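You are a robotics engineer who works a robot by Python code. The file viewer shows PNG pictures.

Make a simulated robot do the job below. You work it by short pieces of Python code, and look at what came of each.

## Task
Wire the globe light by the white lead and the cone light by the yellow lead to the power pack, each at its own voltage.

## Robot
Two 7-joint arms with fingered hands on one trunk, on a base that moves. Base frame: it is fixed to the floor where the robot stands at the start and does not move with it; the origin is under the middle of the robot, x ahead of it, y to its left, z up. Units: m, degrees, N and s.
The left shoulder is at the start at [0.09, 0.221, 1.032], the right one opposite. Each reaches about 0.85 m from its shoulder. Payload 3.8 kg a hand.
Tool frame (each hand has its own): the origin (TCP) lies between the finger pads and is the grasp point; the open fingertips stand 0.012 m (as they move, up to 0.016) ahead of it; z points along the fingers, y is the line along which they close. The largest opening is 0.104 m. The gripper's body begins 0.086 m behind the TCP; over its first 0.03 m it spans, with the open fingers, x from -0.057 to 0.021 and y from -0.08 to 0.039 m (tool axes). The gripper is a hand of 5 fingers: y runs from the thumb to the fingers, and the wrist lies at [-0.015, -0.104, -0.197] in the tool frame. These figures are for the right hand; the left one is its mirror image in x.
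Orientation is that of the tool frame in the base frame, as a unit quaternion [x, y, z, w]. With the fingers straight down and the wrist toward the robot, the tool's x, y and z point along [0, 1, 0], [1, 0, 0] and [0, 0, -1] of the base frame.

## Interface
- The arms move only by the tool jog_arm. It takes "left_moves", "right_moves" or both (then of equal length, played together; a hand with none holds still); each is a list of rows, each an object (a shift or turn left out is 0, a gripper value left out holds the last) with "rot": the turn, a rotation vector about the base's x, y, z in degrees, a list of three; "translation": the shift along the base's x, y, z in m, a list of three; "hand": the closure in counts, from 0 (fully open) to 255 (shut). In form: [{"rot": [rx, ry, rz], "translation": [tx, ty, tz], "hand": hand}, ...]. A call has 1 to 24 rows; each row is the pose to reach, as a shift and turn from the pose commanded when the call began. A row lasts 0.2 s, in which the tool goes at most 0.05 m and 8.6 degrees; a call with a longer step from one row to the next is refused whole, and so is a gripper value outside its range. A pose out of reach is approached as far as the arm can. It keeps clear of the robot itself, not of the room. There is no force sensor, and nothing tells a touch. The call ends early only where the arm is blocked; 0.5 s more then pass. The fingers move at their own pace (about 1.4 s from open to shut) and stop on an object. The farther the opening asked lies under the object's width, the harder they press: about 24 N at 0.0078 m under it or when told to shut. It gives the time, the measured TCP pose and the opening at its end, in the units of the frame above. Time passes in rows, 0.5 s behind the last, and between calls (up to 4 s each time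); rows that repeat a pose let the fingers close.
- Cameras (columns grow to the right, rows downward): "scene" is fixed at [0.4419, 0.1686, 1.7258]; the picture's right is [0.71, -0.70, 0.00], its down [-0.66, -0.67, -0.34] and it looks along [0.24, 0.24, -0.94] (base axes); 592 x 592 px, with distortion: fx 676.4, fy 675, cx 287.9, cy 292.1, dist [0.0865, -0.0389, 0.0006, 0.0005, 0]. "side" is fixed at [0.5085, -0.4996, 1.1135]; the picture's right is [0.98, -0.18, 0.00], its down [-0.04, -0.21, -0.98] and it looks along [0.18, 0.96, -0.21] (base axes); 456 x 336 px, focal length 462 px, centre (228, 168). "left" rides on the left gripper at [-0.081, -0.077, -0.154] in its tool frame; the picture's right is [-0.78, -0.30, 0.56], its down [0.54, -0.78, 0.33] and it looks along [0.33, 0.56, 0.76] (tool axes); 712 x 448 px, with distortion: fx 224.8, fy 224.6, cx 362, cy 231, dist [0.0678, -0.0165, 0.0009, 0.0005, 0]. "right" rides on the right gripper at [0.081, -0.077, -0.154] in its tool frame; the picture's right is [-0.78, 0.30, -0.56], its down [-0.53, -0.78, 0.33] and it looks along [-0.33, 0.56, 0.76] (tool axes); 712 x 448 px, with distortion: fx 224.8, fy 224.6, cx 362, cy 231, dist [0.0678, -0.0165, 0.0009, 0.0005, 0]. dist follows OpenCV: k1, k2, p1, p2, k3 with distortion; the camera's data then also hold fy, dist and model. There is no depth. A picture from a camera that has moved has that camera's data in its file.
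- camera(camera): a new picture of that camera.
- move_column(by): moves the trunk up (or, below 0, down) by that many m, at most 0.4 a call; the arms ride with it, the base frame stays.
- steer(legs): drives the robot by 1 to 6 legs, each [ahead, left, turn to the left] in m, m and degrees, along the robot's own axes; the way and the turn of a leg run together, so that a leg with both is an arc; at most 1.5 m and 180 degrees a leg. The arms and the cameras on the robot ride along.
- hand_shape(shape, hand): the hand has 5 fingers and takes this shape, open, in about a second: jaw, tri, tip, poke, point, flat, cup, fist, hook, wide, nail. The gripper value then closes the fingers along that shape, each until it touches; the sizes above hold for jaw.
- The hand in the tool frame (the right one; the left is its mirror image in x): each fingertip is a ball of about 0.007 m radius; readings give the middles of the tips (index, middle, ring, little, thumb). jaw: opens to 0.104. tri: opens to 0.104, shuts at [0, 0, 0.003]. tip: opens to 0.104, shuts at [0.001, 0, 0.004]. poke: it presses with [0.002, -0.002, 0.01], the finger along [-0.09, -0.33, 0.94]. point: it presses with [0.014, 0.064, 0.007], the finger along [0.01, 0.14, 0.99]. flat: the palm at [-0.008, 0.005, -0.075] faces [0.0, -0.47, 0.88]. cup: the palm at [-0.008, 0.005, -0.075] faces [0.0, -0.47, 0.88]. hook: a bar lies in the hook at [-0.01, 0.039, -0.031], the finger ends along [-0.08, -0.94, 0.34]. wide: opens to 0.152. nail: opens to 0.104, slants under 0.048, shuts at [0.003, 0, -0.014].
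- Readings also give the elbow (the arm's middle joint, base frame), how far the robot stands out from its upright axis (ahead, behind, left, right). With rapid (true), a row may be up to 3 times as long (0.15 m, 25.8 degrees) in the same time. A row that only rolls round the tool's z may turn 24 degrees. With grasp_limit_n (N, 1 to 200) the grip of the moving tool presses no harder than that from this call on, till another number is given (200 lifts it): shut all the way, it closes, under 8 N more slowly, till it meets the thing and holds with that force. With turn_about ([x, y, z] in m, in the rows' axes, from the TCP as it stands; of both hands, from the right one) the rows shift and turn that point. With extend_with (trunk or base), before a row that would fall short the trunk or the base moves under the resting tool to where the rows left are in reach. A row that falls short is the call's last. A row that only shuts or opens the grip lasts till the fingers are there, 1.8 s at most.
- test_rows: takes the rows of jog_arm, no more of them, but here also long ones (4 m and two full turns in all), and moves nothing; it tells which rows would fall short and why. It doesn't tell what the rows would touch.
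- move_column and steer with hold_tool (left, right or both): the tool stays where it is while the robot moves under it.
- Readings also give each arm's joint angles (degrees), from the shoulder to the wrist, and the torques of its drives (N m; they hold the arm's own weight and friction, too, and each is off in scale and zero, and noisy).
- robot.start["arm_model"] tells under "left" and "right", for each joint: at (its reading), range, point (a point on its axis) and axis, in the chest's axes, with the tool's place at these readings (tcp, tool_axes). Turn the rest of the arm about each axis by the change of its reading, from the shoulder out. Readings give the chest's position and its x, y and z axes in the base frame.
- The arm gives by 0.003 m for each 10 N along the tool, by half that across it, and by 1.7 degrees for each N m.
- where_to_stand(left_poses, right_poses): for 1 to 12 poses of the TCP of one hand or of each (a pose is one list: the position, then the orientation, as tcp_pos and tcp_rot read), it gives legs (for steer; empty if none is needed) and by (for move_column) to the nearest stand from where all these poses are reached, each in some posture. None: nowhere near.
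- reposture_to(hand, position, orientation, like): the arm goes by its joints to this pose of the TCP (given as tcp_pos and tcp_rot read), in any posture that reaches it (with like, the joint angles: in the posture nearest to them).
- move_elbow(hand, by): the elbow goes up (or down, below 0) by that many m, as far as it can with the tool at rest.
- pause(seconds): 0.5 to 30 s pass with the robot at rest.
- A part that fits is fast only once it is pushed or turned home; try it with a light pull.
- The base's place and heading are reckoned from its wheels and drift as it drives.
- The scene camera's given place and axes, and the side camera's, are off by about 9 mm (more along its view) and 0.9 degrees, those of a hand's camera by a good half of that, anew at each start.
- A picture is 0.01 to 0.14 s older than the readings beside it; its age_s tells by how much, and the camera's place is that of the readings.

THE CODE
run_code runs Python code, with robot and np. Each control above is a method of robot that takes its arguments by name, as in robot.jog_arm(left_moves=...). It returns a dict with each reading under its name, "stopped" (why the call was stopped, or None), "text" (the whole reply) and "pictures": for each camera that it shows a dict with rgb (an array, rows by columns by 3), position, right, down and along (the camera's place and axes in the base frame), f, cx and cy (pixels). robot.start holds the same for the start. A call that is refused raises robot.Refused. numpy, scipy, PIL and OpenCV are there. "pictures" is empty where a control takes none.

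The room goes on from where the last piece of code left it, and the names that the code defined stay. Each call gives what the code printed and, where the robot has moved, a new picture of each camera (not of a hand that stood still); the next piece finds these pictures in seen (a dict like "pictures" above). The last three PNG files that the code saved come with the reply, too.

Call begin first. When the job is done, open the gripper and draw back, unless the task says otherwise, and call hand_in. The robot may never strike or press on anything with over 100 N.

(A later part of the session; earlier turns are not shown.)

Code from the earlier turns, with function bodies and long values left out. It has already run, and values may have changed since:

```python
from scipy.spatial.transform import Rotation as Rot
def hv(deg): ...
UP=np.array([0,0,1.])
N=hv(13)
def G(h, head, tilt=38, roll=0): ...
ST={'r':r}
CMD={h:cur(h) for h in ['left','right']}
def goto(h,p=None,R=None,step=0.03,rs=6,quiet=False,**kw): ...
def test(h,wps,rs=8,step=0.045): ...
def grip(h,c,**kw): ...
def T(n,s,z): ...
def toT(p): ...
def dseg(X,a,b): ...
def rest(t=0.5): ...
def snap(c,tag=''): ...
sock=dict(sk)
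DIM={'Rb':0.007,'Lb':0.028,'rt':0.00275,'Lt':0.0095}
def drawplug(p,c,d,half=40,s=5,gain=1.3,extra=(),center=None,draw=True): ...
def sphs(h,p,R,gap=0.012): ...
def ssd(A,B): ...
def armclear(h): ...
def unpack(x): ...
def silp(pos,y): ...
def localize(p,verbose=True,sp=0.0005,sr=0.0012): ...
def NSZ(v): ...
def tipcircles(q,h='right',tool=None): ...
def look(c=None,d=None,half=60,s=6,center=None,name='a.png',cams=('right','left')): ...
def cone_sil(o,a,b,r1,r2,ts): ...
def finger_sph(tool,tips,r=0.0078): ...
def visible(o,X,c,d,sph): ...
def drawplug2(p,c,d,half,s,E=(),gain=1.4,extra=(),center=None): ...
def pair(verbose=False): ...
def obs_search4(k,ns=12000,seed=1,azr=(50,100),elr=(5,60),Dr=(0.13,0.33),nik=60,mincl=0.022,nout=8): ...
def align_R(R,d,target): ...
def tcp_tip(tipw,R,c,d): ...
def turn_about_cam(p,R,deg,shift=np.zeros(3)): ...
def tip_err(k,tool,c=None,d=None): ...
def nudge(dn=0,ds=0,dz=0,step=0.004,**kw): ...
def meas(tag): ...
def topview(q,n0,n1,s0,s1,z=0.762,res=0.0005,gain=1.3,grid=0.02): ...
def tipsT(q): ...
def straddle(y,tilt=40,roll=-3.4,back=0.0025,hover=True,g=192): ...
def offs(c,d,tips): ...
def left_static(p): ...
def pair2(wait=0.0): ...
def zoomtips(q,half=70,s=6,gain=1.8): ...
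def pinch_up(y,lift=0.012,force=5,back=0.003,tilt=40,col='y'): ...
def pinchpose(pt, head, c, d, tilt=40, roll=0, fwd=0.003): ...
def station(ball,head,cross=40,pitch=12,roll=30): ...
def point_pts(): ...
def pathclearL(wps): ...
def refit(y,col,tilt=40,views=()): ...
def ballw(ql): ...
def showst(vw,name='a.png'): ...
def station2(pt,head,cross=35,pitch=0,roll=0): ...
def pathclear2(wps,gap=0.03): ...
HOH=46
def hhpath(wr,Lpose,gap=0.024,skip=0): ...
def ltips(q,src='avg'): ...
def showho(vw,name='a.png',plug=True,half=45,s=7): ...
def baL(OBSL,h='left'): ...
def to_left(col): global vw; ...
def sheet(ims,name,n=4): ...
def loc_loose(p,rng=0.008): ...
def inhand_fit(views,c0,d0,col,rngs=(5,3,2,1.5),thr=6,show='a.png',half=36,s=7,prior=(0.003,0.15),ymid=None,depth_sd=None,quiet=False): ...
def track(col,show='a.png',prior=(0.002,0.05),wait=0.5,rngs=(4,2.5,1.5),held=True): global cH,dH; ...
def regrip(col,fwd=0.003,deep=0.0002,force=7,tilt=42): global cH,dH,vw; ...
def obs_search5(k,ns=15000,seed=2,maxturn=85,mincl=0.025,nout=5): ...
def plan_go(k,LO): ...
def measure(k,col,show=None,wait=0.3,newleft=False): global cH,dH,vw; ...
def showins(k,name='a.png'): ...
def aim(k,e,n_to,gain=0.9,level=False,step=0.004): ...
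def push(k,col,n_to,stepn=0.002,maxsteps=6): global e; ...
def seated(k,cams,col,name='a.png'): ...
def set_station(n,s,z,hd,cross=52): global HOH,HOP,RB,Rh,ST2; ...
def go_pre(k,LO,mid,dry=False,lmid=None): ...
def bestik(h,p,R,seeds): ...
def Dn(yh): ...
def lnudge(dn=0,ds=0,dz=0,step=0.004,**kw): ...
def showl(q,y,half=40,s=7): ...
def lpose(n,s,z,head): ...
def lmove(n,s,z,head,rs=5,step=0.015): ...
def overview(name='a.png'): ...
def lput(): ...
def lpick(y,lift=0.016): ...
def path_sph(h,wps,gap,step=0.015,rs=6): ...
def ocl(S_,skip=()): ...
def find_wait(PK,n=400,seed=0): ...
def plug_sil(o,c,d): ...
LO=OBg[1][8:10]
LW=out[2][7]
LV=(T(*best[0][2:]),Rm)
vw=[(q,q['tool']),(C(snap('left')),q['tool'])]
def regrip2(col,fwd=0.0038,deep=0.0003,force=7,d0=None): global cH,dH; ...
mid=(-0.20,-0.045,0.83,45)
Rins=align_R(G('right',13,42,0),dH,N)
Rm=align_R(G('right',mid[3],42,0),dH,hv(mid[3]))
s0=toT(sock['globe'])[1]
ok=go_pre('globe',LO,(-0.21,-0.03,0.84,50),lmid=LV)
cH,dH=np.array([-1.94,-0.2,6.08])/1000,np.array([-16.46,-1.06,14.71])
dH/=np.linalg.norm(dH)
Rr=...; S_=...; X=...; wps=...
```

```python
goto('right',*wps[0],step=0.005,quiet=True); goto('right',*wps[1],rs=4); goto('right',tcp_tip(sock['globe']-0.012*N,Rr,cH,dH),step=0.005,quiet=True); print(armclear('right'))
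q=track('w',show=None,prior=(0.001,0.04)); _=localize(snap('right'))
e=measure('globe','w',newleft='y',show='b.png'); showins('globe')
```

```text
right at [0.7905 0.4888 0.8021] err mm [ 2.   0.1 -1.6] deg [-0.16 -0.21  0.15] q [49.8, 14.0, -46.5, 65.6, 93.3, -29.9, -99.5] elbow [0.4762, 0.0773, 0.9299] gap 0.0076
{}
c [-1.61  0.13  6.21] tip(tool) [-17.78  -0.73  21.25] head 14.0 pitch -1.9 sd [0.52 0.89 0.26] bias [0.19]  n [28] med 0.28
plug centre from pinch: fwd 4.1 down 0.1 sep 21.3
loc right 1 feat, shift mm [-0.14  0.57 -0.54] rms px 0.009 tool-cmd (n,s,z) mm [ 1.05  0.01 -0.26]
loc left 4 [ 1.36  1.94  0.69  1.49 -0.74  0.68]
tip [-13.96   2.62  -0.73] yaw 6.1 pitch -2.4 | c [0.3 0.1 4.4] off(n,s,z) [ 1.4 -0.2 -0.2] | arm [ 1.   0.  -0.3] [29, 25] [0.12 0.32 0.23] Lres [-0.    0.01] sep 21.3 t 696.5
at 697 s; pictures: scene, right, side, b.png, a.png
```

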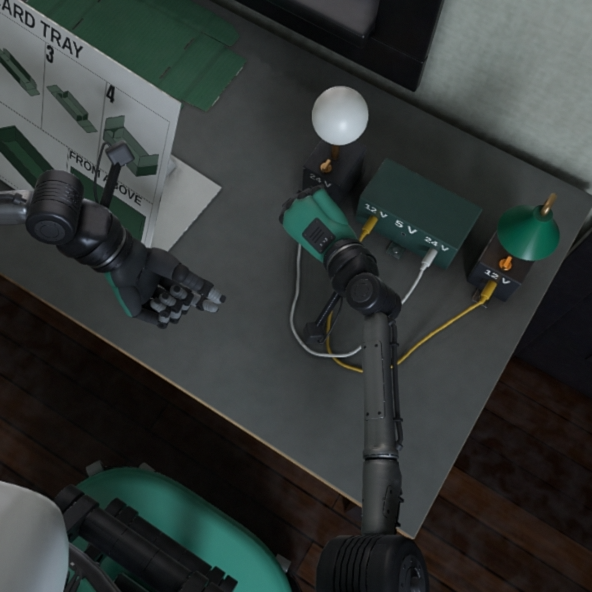

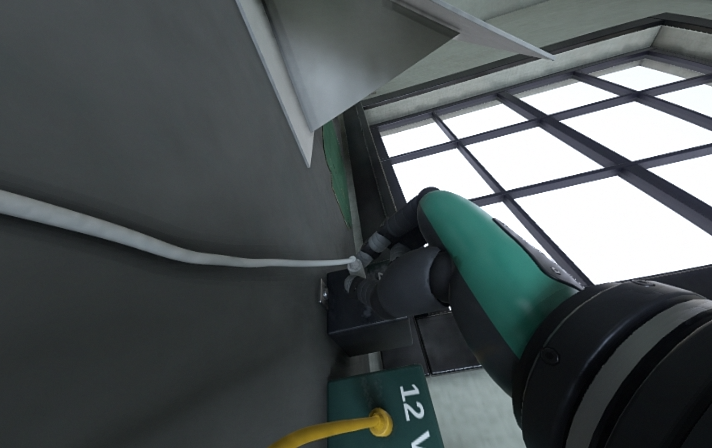

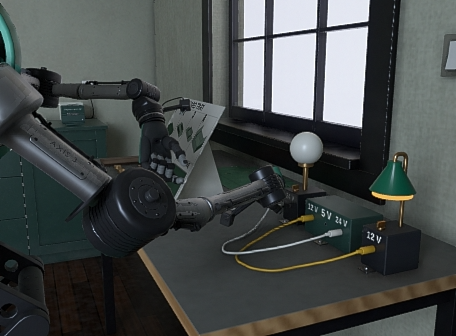

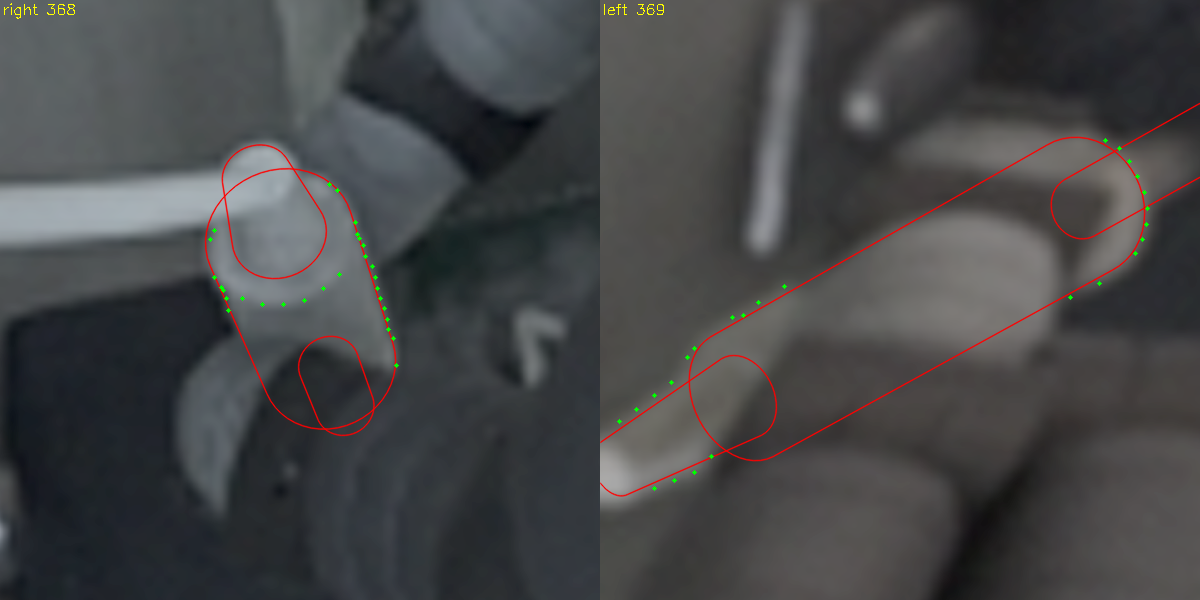

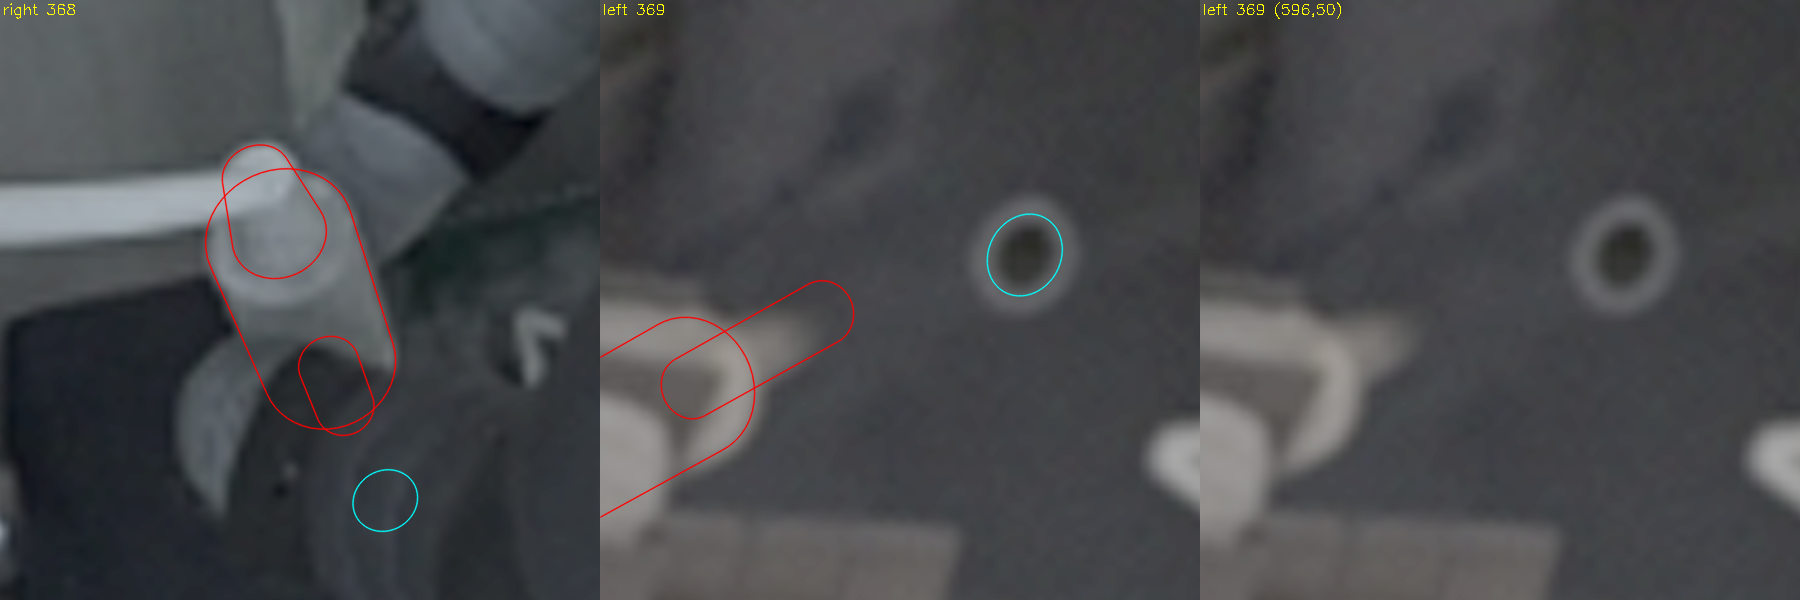

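```python
aim('globe',e,-0.007,level=True); e=measure('globe','w')
aim('globe',e,-0.005); e=measure('globe','w',show='b.png'); showins('globe'); print(np.round(dH,3))
```

```text
tip [-5.85  1.33  1.1 ] yaw 0.3 pitch 0.0 | c [-0.5  0.5  5.3] off(n,s,z) [ 2.6  0.  -0.1] | arm [0.9 0.6 0.8] [30, 25] [0.11 0.29 0.22] Lres [-0.01 -0.02] sep 21.3 t 698.2
tip [-5.33 -0.7  -0.32] yaw -0.4 pitch -0.1 | c [0.1 0.2 4.7] off(n,s,z) [ 1.8 -0.2 -0.2] | arm [1.4 0.3 0.6] [29, 24] [0.11 0.3  0.22] Lres [-0.   -0.02] sep 21.3 t 699.4
[-0.702  0.029  0.712]
at 699 s; pictures: scene, right, side, b.png, a.png
```

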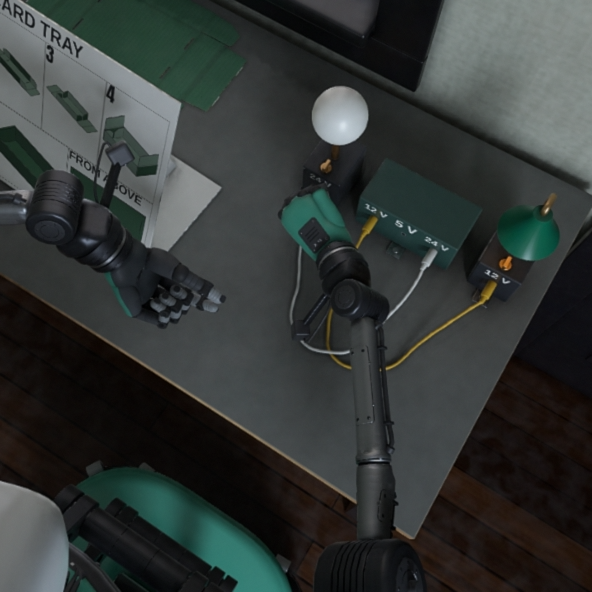

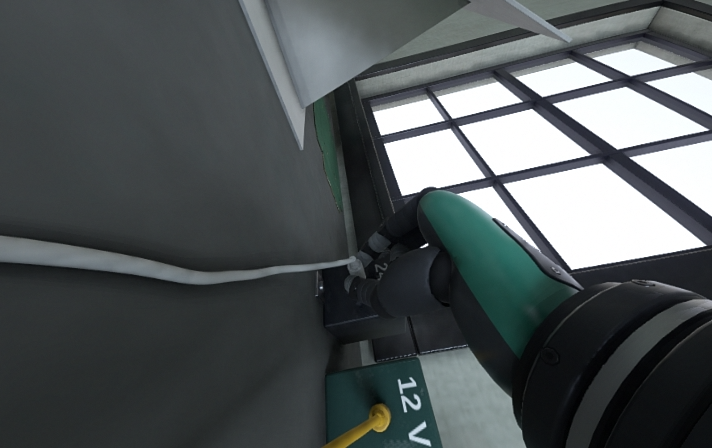

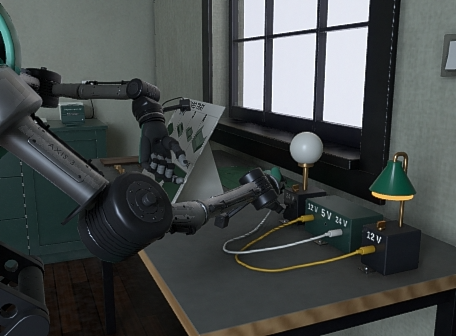

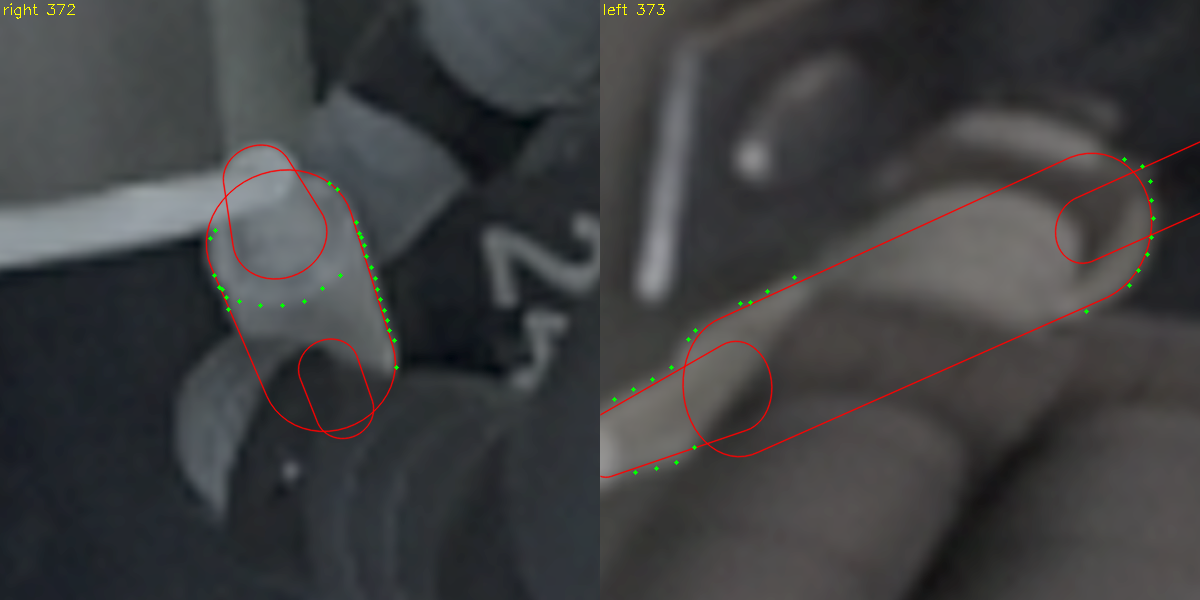

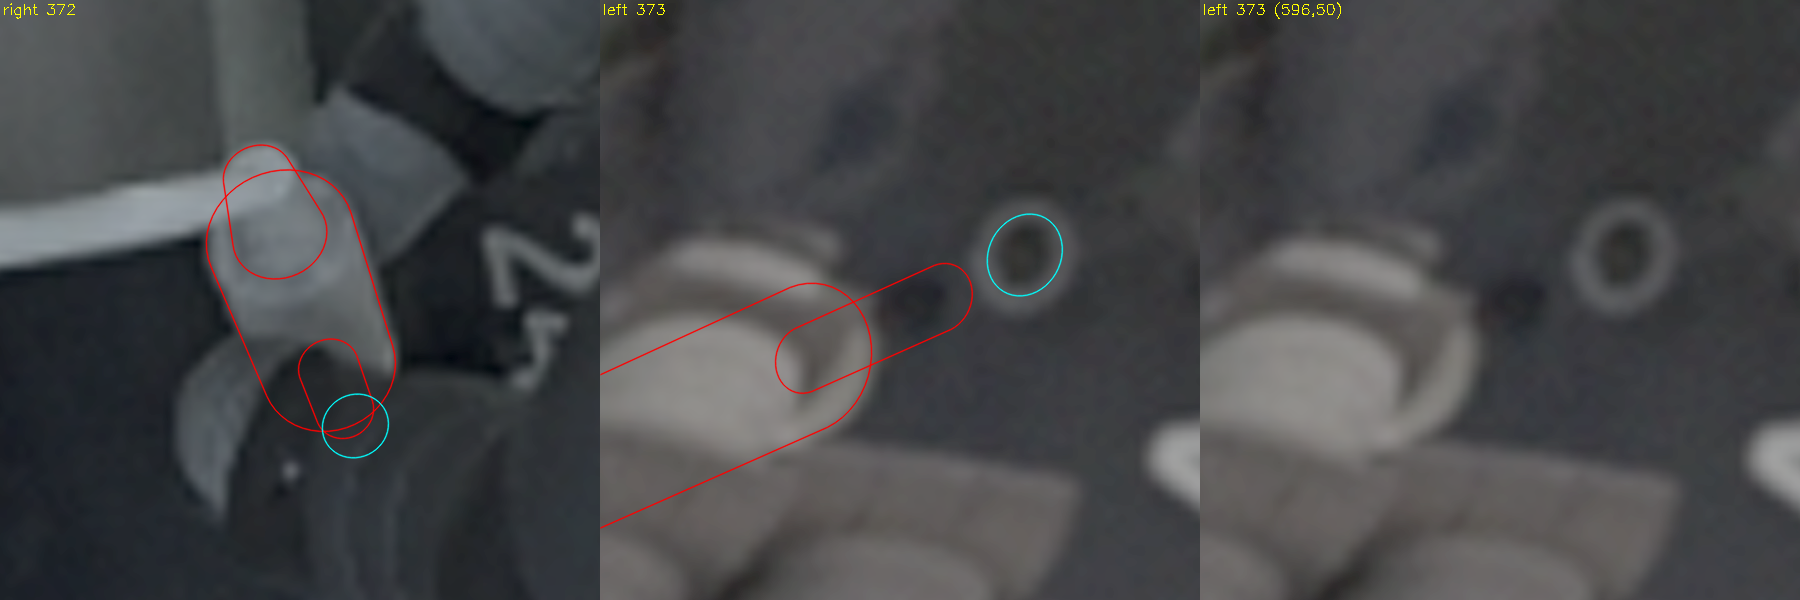

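```python
for it in range(3):
    aim('globe',e,-0.003,gain=0.7); e=measure('globe','w')
    if np.hypot(e[1],e[2])<0.0005: break
ims=[drawplug(vw[1][0],sock['globe']-0.004*N,N,22,10,2.0,draw=False)]
for i in range(3):
    n0=e[0]; lat=(-e[1]*0.5,-e[2]*0.5) if e[0]<0 else (0,0)
    nudge(0.0018,*lat,step=0.001,quiet=True); e=measure('globe','w'); ims.append(drawplug(vw[1][0],sock['globe']-0.004*N,N,22,10,2.0,draw=False))
    if e[0]-n0<0.0004: print('lagging'); break
sheet(ims,'b.png',4); showins('globe')
```

```text
tip [-2.88  0.76  0.1 ] yaw 0.7 pitch 0.6 | c [-0.3  0.2  4.9] off(n,s,z) [ 1.4  0.4 -0.6] | arm [1.1 0.9 0.4] [29, 24] [0.1  0.35 0.23] Lres [0.01 0.04] sep 22.0 t 700.5
tip [-3.33  0.59  0.74] yaw 1.5 pitch 1.0 | c [-0.6  0.4  5.1] off(n,s,z) [ 1.8  0.5 -0.5] | arm [0.4 0.8 0.8] [32, 25] [0.12 0.37 0.2 ] Lres [ 0.08 -0.02] sep 22.0 t 701.4
tip [-3.22  0.58  0.28] yaw 1.4 pitch 1.1 | c [-0.5  0.3  5. ] off(n,s,z) [ 1.7  0.5 -0.6] | arm [0.3 1.3 0.9] [31, 24] [0.09 0.28 0.21] Lres [ 0.07 -0.02] sep 22.0 t 702.3
tip [-1.34 -1.96 -1.44] yaw -0.9 pitch -0.3 | c [-0.2  0.2  4.6] off(n,s,z) [ 1.1  0.4 -0.5] | arm [ 1.   0.1 -0.2] [32, 23] [0.12 0.45 0.21] Lres [ 0.02 -0.  ] sep 22.0 t 703.5
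tip [ 0.48 -0.24  0.19] yaw -2.3 pitch 1.1 | c [-0.1  0.3  4.6] off(n,s,z) [ 1.8 -0.   0.1] | arm [1.  1.3 0.2] [30, 23] [0.1  0.41 0.22] Lres [ 0.07 -0.09] sep 21.6 t 704.9
tip [ 1.61 -0.57 -0.03] yaw -3.1 pitch 0.0 | c [0.4 0.2 4.3] off(n,s,z) [ 1.1 -0.1 -0. ] | arm [1.  1.3 0.5] [31, 19] [0.11 0.45 0.22] Lres [ 0.07 -0.2 ] sep 21.6 t 706.1
at 706 s; pictures: scene, right, side, b.png, a.png
```

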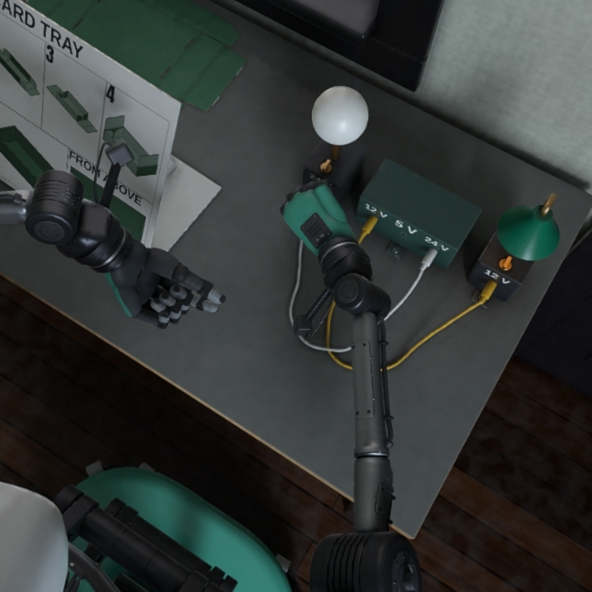

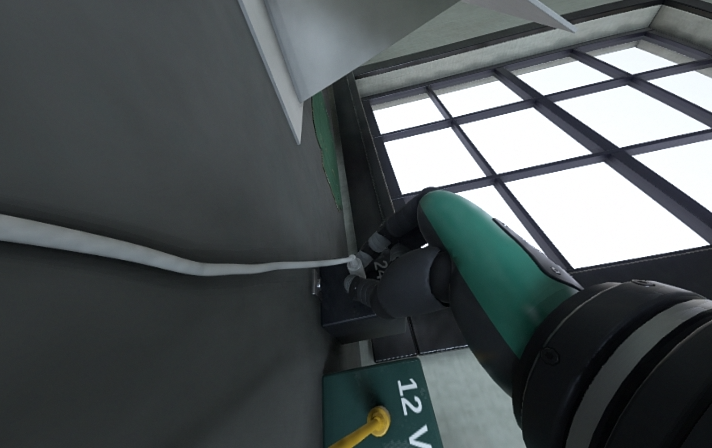

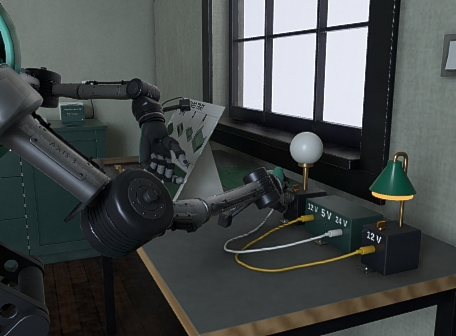

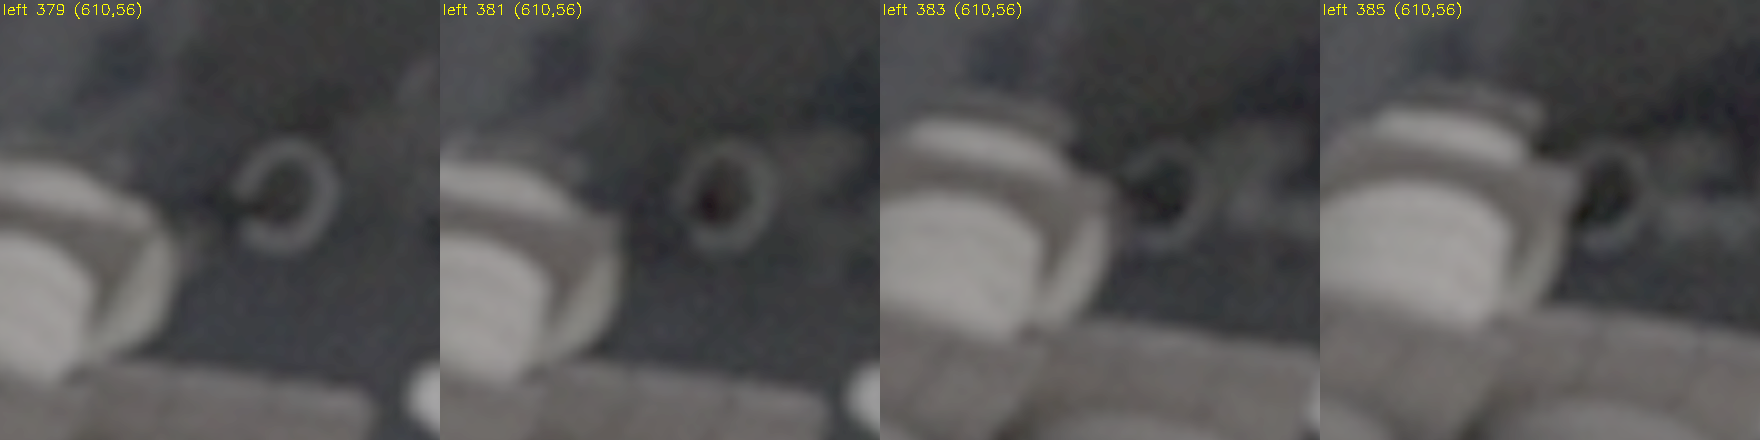

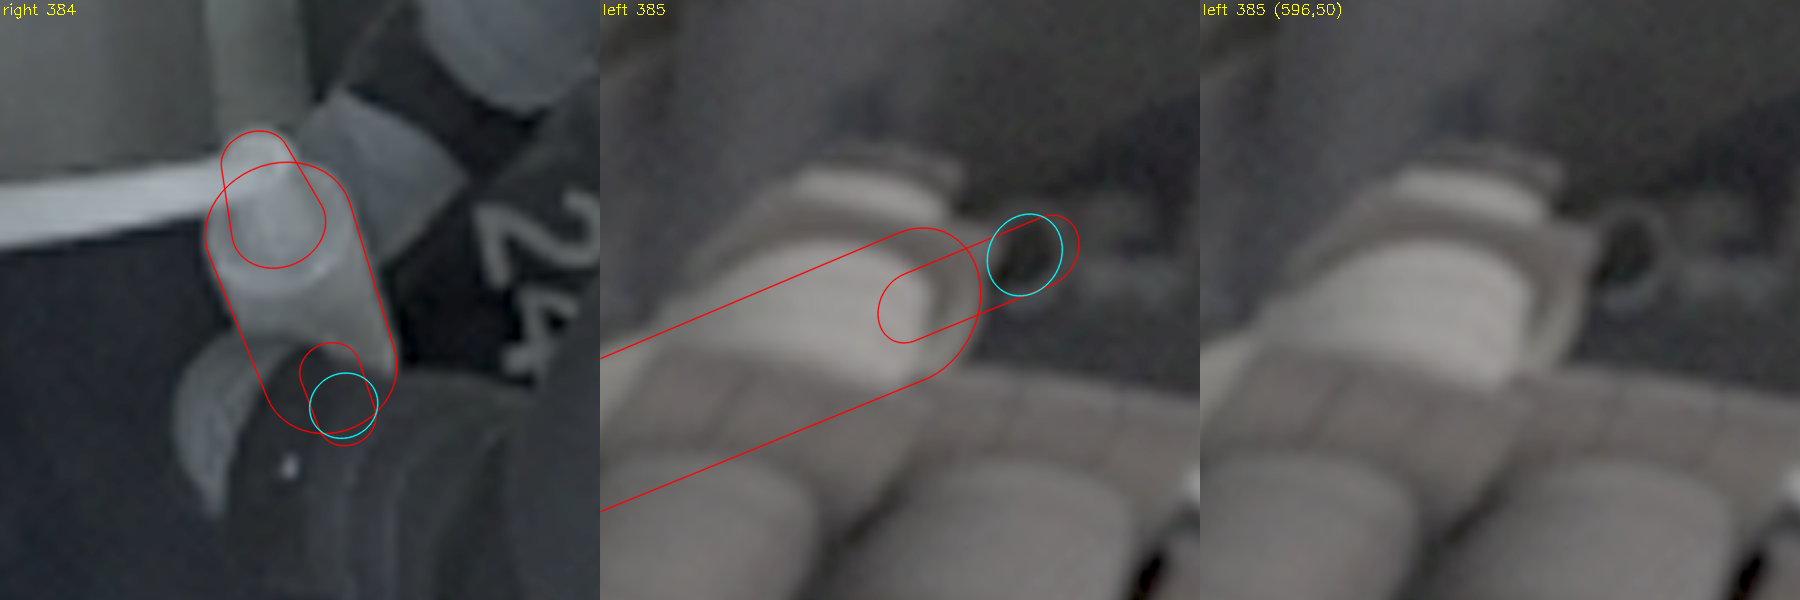

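```python
nudge(0.0016,-0.0007,0,step=0.001,quiet=True); e=measure('globe','w')
for i in range(3):
    lag=NSZ(vw[0][1][0]-CMD['right'][0])[0]
    if e[0]>0.004 or lag<-0.0012: break
    nudge(0.0015,0,0,step=0.001,quiet=True); e=measure('globe','w')
showins('globe')
```

```text
tip [1.78 0.56 0.09] yaw 1.9 pitch -0.8 | c [0.  0.5 4.6] off(n,s,z) [ 0.8  0.2 -0.3] | arm [-0.9  0.9  0.8] [31, 20] [0.1  0.5  0.22] Lres [ 0.09 -0.08] sep 21.1 t 707.4
tip [3.37 0.19 0.21] yaw 1.8 pitch 1.2 | c [0.3 0.4 4.3] off(n,s,z) [ 0.3  0.1 -0.4] | arm [-0.4  0.7  0.2] [32, 25] [0.1  0.36 0.2 ] Lres [ 0.22 -0.26] sep 21.1 t 708.4
tip [3.65 1.09 0.23] yaw 1.7 pitch 0.9 | c [0.2 0.7 4.7] off(n,s,z) [ 0.8  0.5 -0.5] | arm [-2.1  1.2  0.4] [31, 23] [0.1  0.39 0.2 ] Lres [ 0.27 -0.32] sep 21.1 t 709.8
at 710 s; pictures: scene, side, a.png
```

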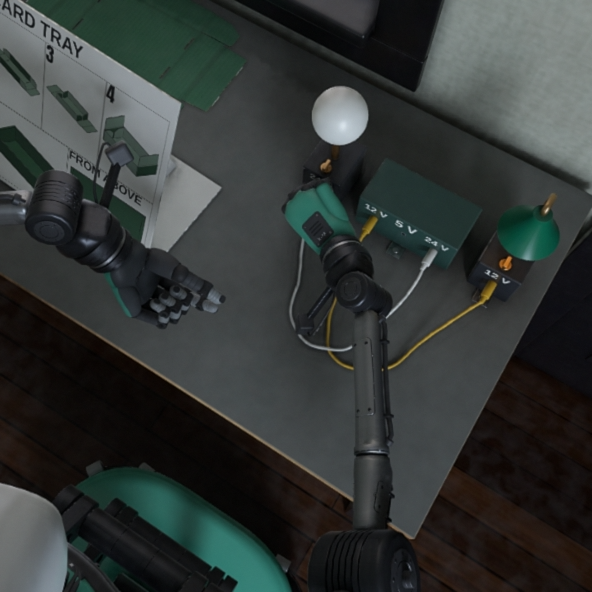

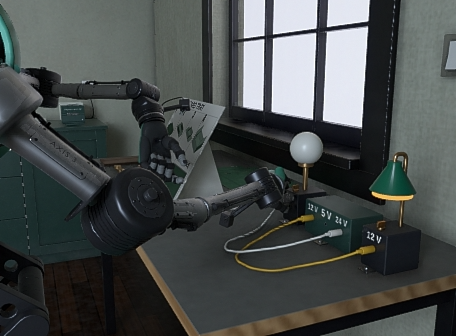

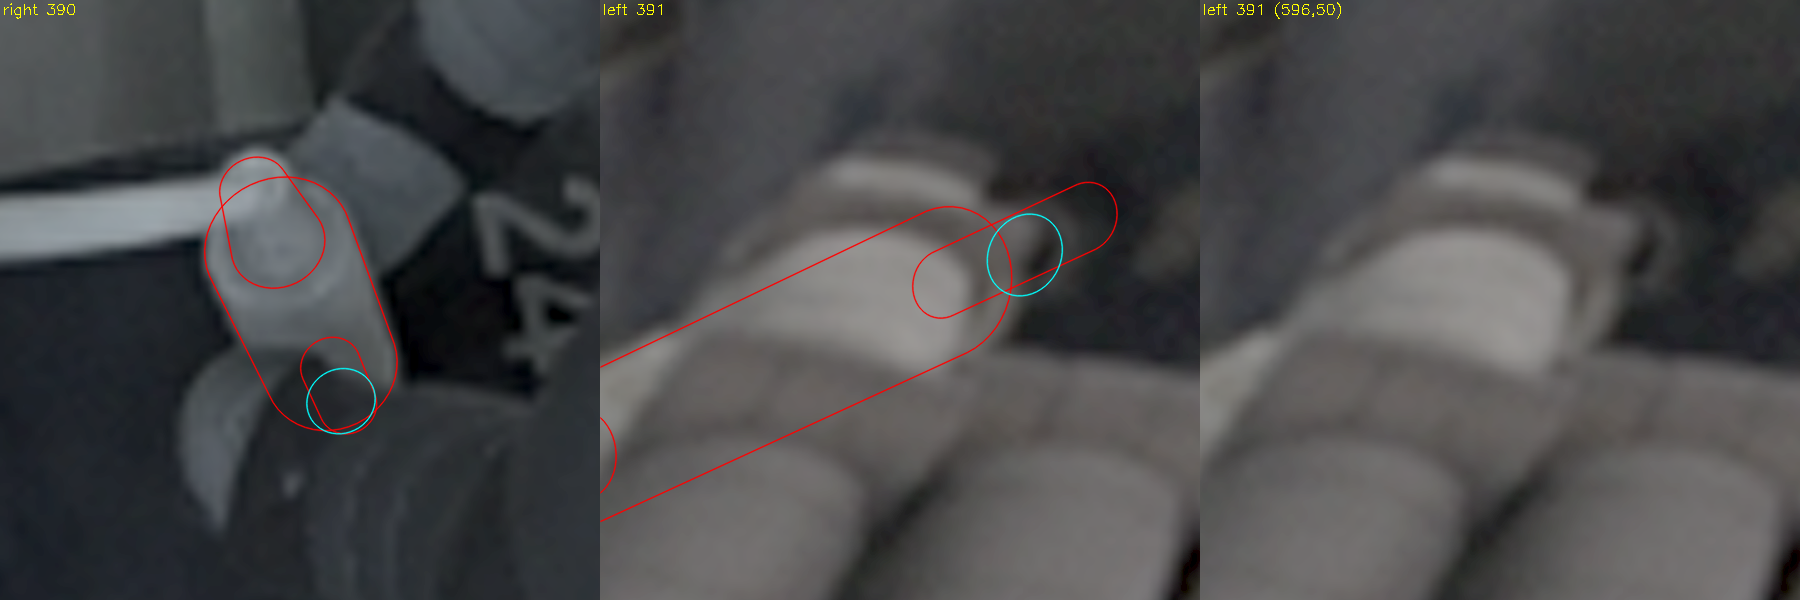

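```python
ST['r']=robot.jog_arm(right_moves=[{'translation':[0,0,0]}]*3,grasp_limit_n=18)
e=measure('globe','w'); ims=[]
for i in range(4):
    nudge(0.0015,0,0,step=0.001,quiet=True); e=measure('globe','w'); ims.append(drawplug(vw[1][0],sock['globe']-0.004*N,N,22,10,2.0,draw=False))
    lag=NSZ(vw[0][1][0]-CMD['right'][0])[0]; print(ST['r']['right_joint torques'])
    if e[0]>0.0085 or lag<-0.0052: break
sheet(ims,'b.png',4); showins('globe')
```

```text
tip [4.07 1.6  0.24] yaw 1.5 pitch -0.2 | c [0.2 1.2 4.7] off(n,s,z) [1.6 0.3 0. ] | arm [-1.7  1.4  0.6] [30, 22] [0.1  0.44 0.23] Lres [ 0.19 -0.27] sep 20.3 t 710.9
tip [5.09 1.78 0.39] yaw 0.5 pitch -0.3 | c [0.2 1.4 4.8] off(n,s,z) [ 1.6  0.6 -0. ] | arm [-2.2  1.7  0.8] [31, 22] [0.12 0.44 0.22] Lres [ 0.3  -0.46] sep 20.3 t 712.1
[16.89, 0.05, 6.4, 5.88, 0.06, 2.09, -0.22]
tip [ 4.84 -0.02  0.19] yaw -4.0 pitch -0.4 | c [0.8 0.8 3.9] off(n,s,z) [ 0.5 -0.1 -0. ] | arm [-2.8  2.3  0.6] [31, 24] [0.11 0.47 0.21] Lres [ 0.39 -0.76] sep 20.3 t 713.3
[17.35, 0.68, 6.72, 5.98, -0.09, 2.48, -0.27]
tip [ 5.49 -0.2   0.31] yaw -3.7 pitch -0.5 | c [0.8 0.8 3.8] off(n,s,z) [ 0.5 -0.1 -0. ] | arm [-3.7  2.   0.8] [29, 19] [0.12 0.52 0.24] Lres [ 0.38 -0.83] sep 20.3 t 714.2
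[17.69, 1.04, 7.25, 5.41, -0.12, 2.69, -0.3]
tip [10.11  0.26  0.36] yaw -0.5 pitch -0.2 | c [0.2 0.8 4.3] off(n,s,z) [ 1.   0.5 -0.2] | arm [-1.3  1.3  0.7] [30, 15] [0.15 0.55 0.24] Lres [ 0.24 -0.51] sep 21.3 t 715.2
[17.83, 0.18, 7.26, 5.12, 0.02, 2.37, -0.36]
at 715 s; pictures: scene, right, side, b.png, a.png
```

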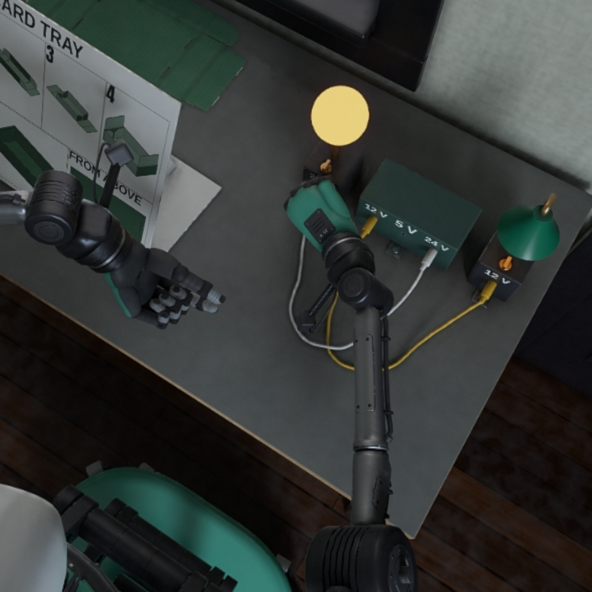

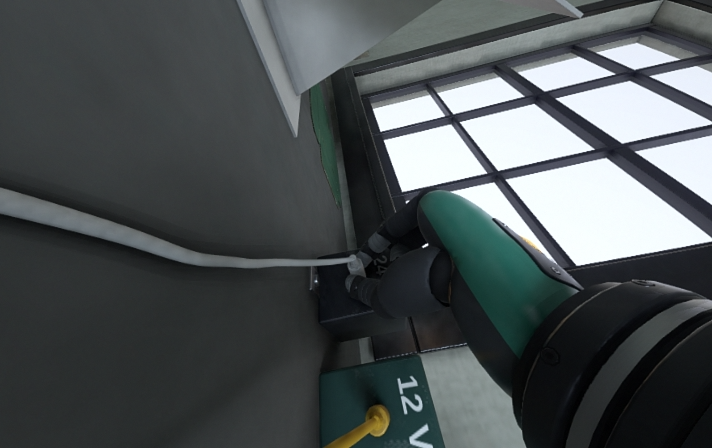

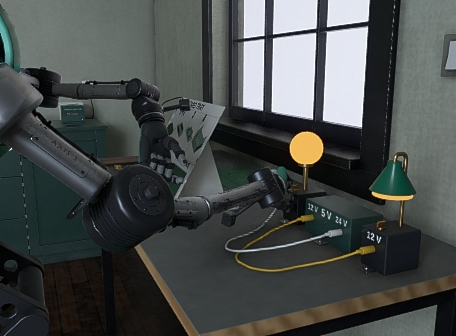

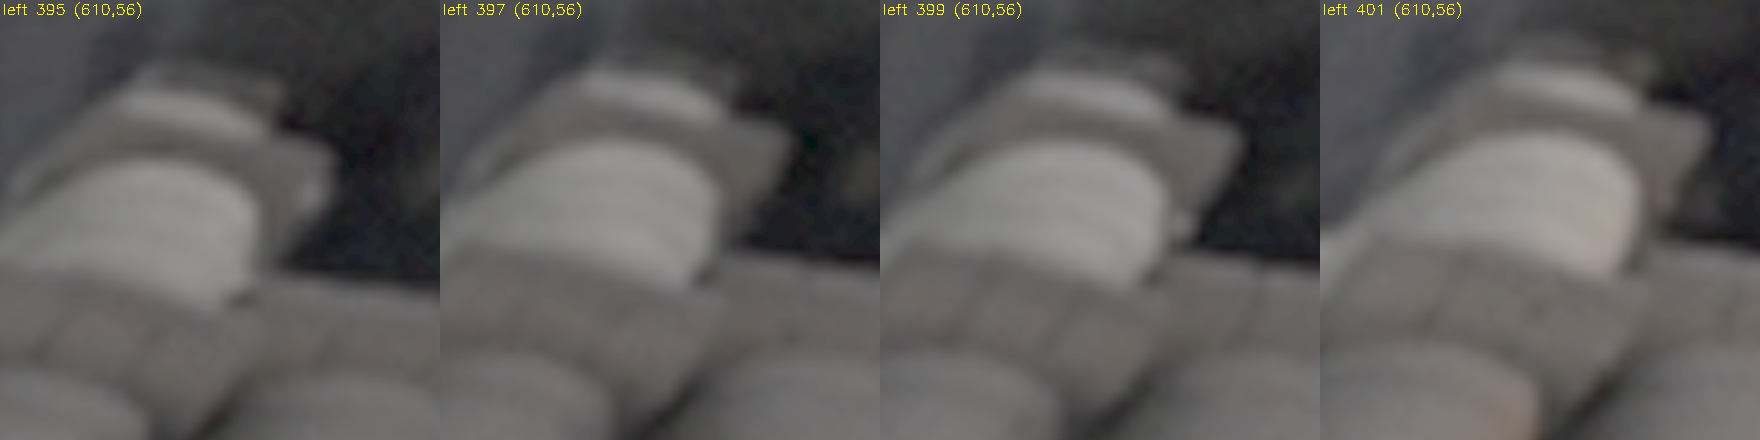

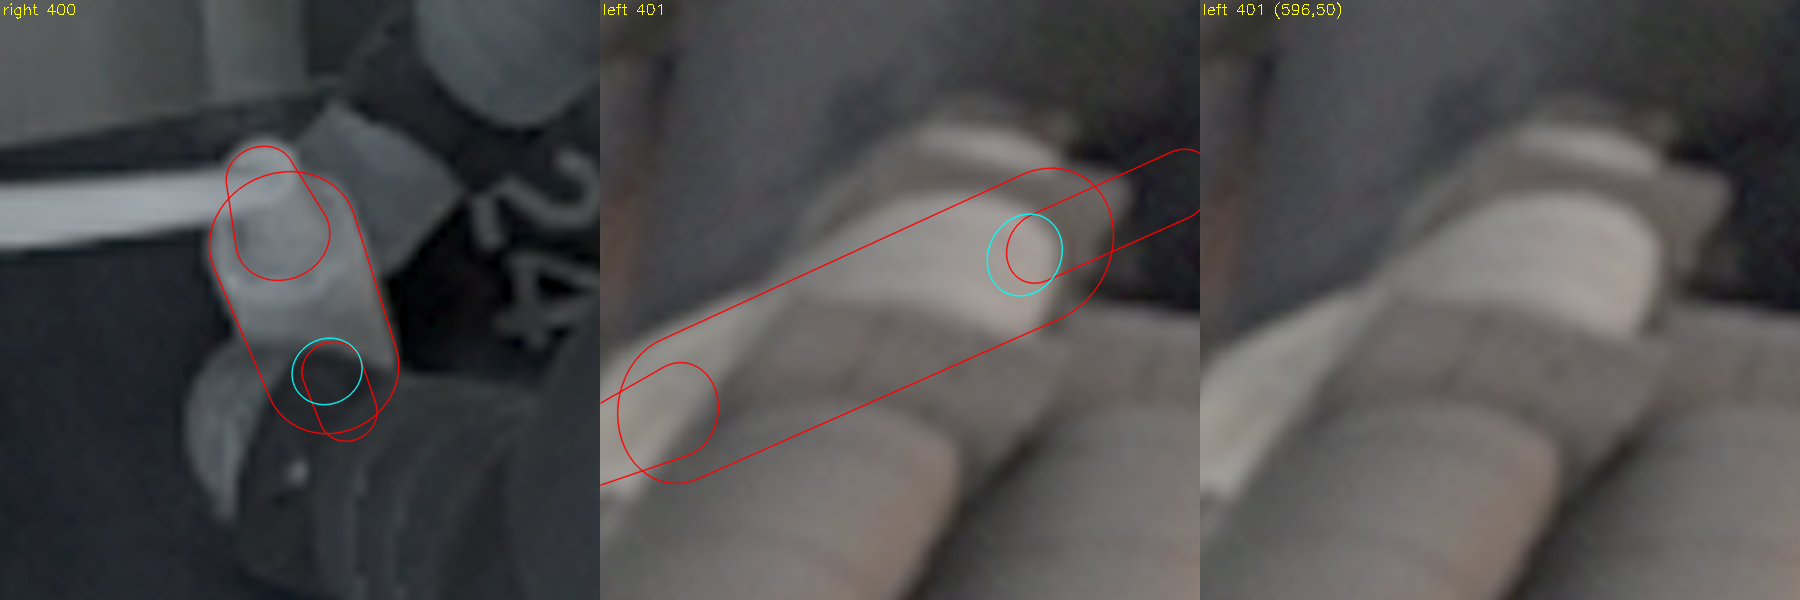

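```python
nudge(0.0018,0,0,step=0.001,quiet=True); e=measure('globe','w'); lag=NSZ(vw[0][1][0]-CMD['right'][0])[0]
nudge(min(lag,0)-0.0003,0,0,step=0.002,quiet=True)
grip('right',196,grasp_limit_n=200)
c_,s_=np.cos(np.radians(25)),np.sin(np.radians(25))
nudge(-0.012,-0.012*s_,0.012*c_,step=0.006,quiet=True)
nudge(-0.03,-0.03*s_,0.035*c_,step=0.01,quiet=True); rest(); qa=localize(snap('right'),False); qb=left_static(snap('left'))
seated('globe',[qa,qb],'w')
```

```text
tip [10.96  0.98  0.11] yaw 0.3 pitch -0.2 | c [0.5 1.  4.4] off(n,s,z) [ 0.9  0.8 -0.4] | arm [-2.1  1.4  0.5] [31, 19] [0.12 0.48 0.22] Lres [ 0.26 -0.57] sep 21.3 t 716.3
right gap 0.0276 tips [-0.0004, 0.0225, 0.0042] [-0.0003, -0.0197, 0.0034] None
fit [ 0.837   0.5002  0.8009 12.4072  0.3965] T [0.0019 0.1449 0.8009] med res 0.07 n 34
gap of shoulder to front if fit holds, mm -14.9 front/rear edge offsets [(np.float64(4.8), np.float64(3.4)), (np.float64(-0.6), np.float64(-0.1))]
at 721 s; pictures: scene, right, side, a.png
```

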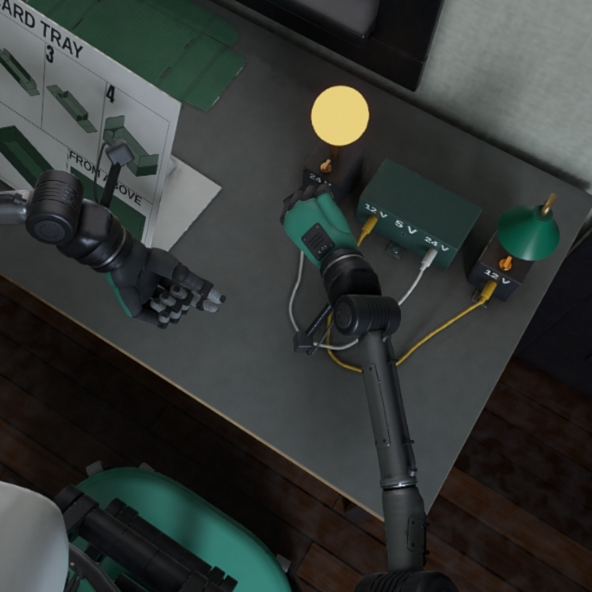

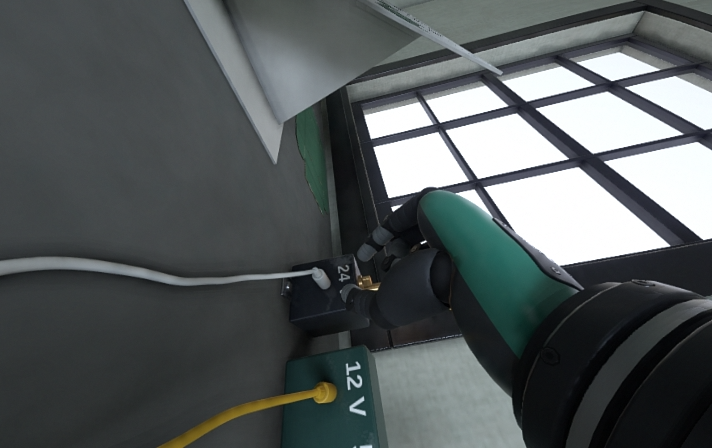

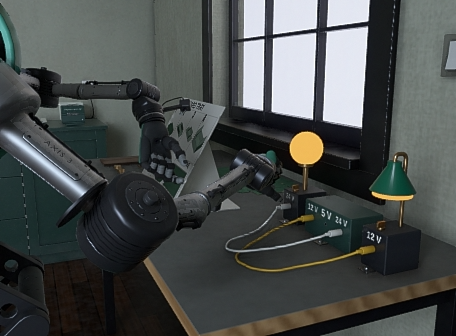

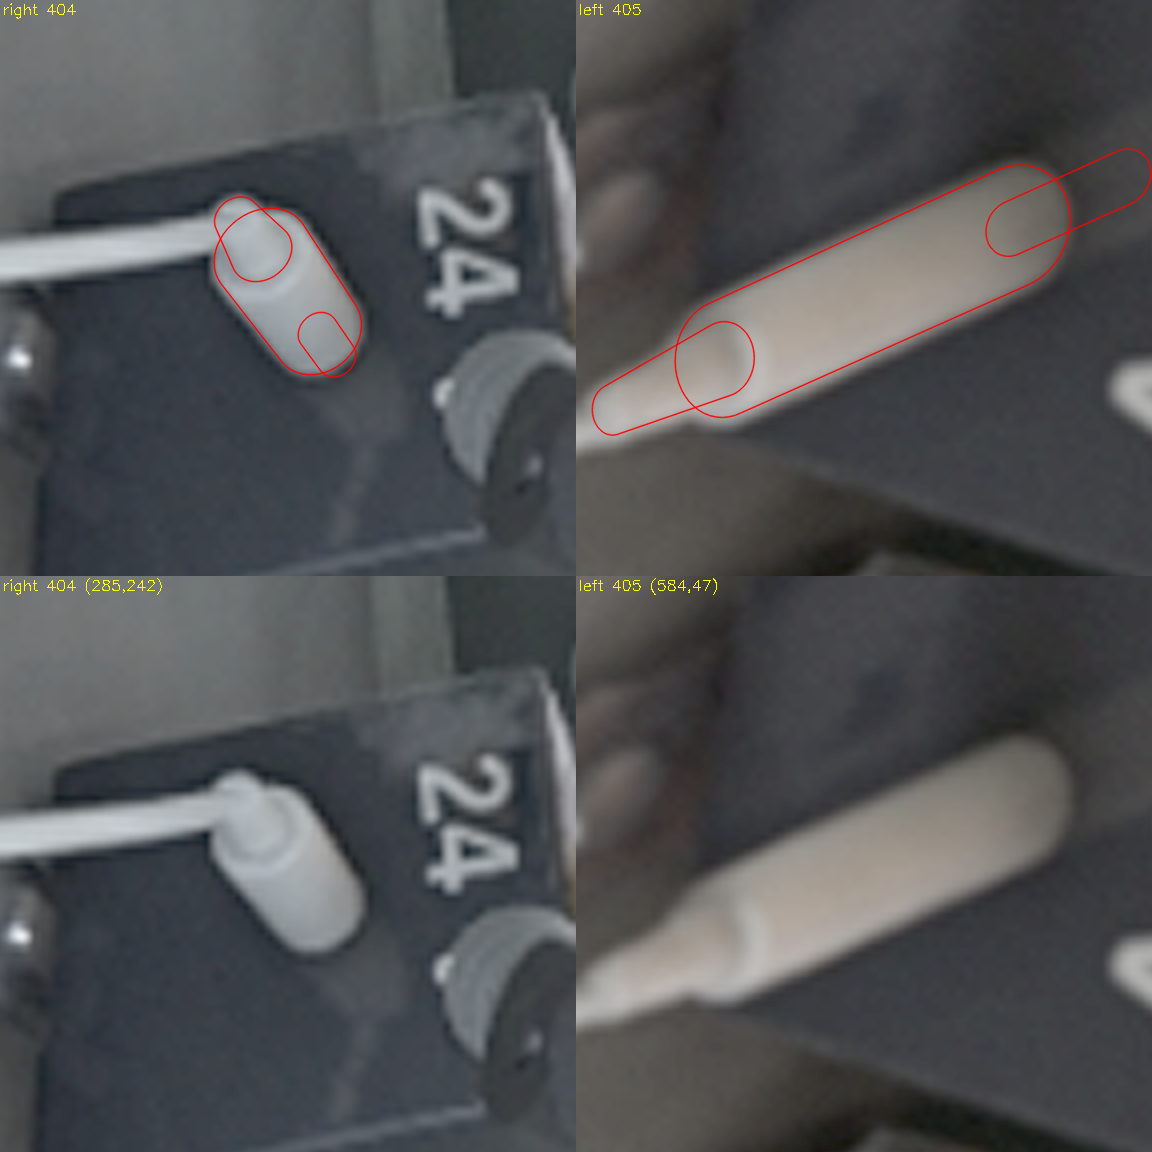

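```python
wr=[(CMD['right'][0]-0.04*N+0.05*UP,CMD['right'][1]),(T(-0.16,-0.01,0.92),G('right',13,42,0))]
S_=path_sph('right',[CMD['right']]+wr,0.028); print(min(ocl(S_).values()),ssd(S_,sphs('left',*CMD['left'],0.028)))
goto('right',*wr[0],quiet=True); goto('right',*wr[1]); rest(); qa=localize(snap('right'))
wr2=[(T(-0.16,-0.15,0.93),G('right',13,42,0)),(T(-0.30,-0.24,1.0),G('right',25,42,0))]
S_=path_sph('right',[CMD['right']]+wr2,0.028); print(min(ocl(S_).values())); test('right',wr2)
goto('right',*wr2[0],quiet=True); rest(); qc=localize(snap('right')); qb=left_static(snap('left'))
ims=[drawplug2(qa,sock[k]-N*DIM['Lb']/2,N,26,8,gain=1.6) for k in ('globe','p12')]+[drawplug2(qa,sock['p24']-N*DIM['Lb']/2,N,26,8,gain=1.6),drawplug2(qc,sock['cone']-N*DIM['Lb']/2,N,26,8,gain=1.6)]
ims+=[drawplug2(qb,sock[k]-N*DIM['Lb']/2,N,26,8,gain=1.6) for k in ('globe','p12','p24','cone')]
sheet(ims,'a.png',4)
goto('right',*wr2[1]); 
wl=[(T(-0.34,0.19,1.0),LW[1])]; print(min(ocl(path_sph('left',[CMD['left']]+wl,0.1)).values())); test('left',wl)
```

```text
0.048 0.07587336166542648
right at [0.7152 0.3137 0.9201] err mm [1.  0.9 0.1] deg [-0.02  0.13  0.16] q [49.8, 49.7, -43.9, 117.1, 62.3, -53.2, -52.7] elbow [0.4641, -0.0908, 0.9919] gap 0.0248
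loc right 10 feat, shift mm [ 0.29 -0.51 -0.33] rms px 0.027000000000000003 tool-cmd (n,s,z) mm [1.57 0.86 0.53]
0.146
every row is in reach
right fingertips at the last pose, as now bent (base frame): [[0.624, 0.077, 0.997], [0.608, 0.043, 1.04], [0.616, 0.043, 1.058], [0.62, 0.043, 1.07], [0.64, 0.04, 0.998]]
loc right 10 feat, shift mm [ 0.49 -0.02  0.14] rms px 0.048 tool-cmd (n,s,z) mm [ 0.65 -0.88  1.28]
right at [0.6289 0.0563 1.0008] err mm [-0.6 -0.9  0.8] deg [ 0.18 -0.21 -0.21] q [61.4, 115.2, -57.7, 124.6, 151.8, -49.7, -127.0] elbow [0.2623, -0.2063, 1.2103] gap 0.0248
0.052
every row is in reach
left fingertips at the last pose, as now bent (base frame): [[0.494, 0.469, 0.98], [0.469, 0.504, 1.018], [0.452, 0.504, 1.024], [0.439, 0.504, 1.028], [0.501, 0.46, 1.019]]
at 728 s; pictures: scene, right, side, a.png
```

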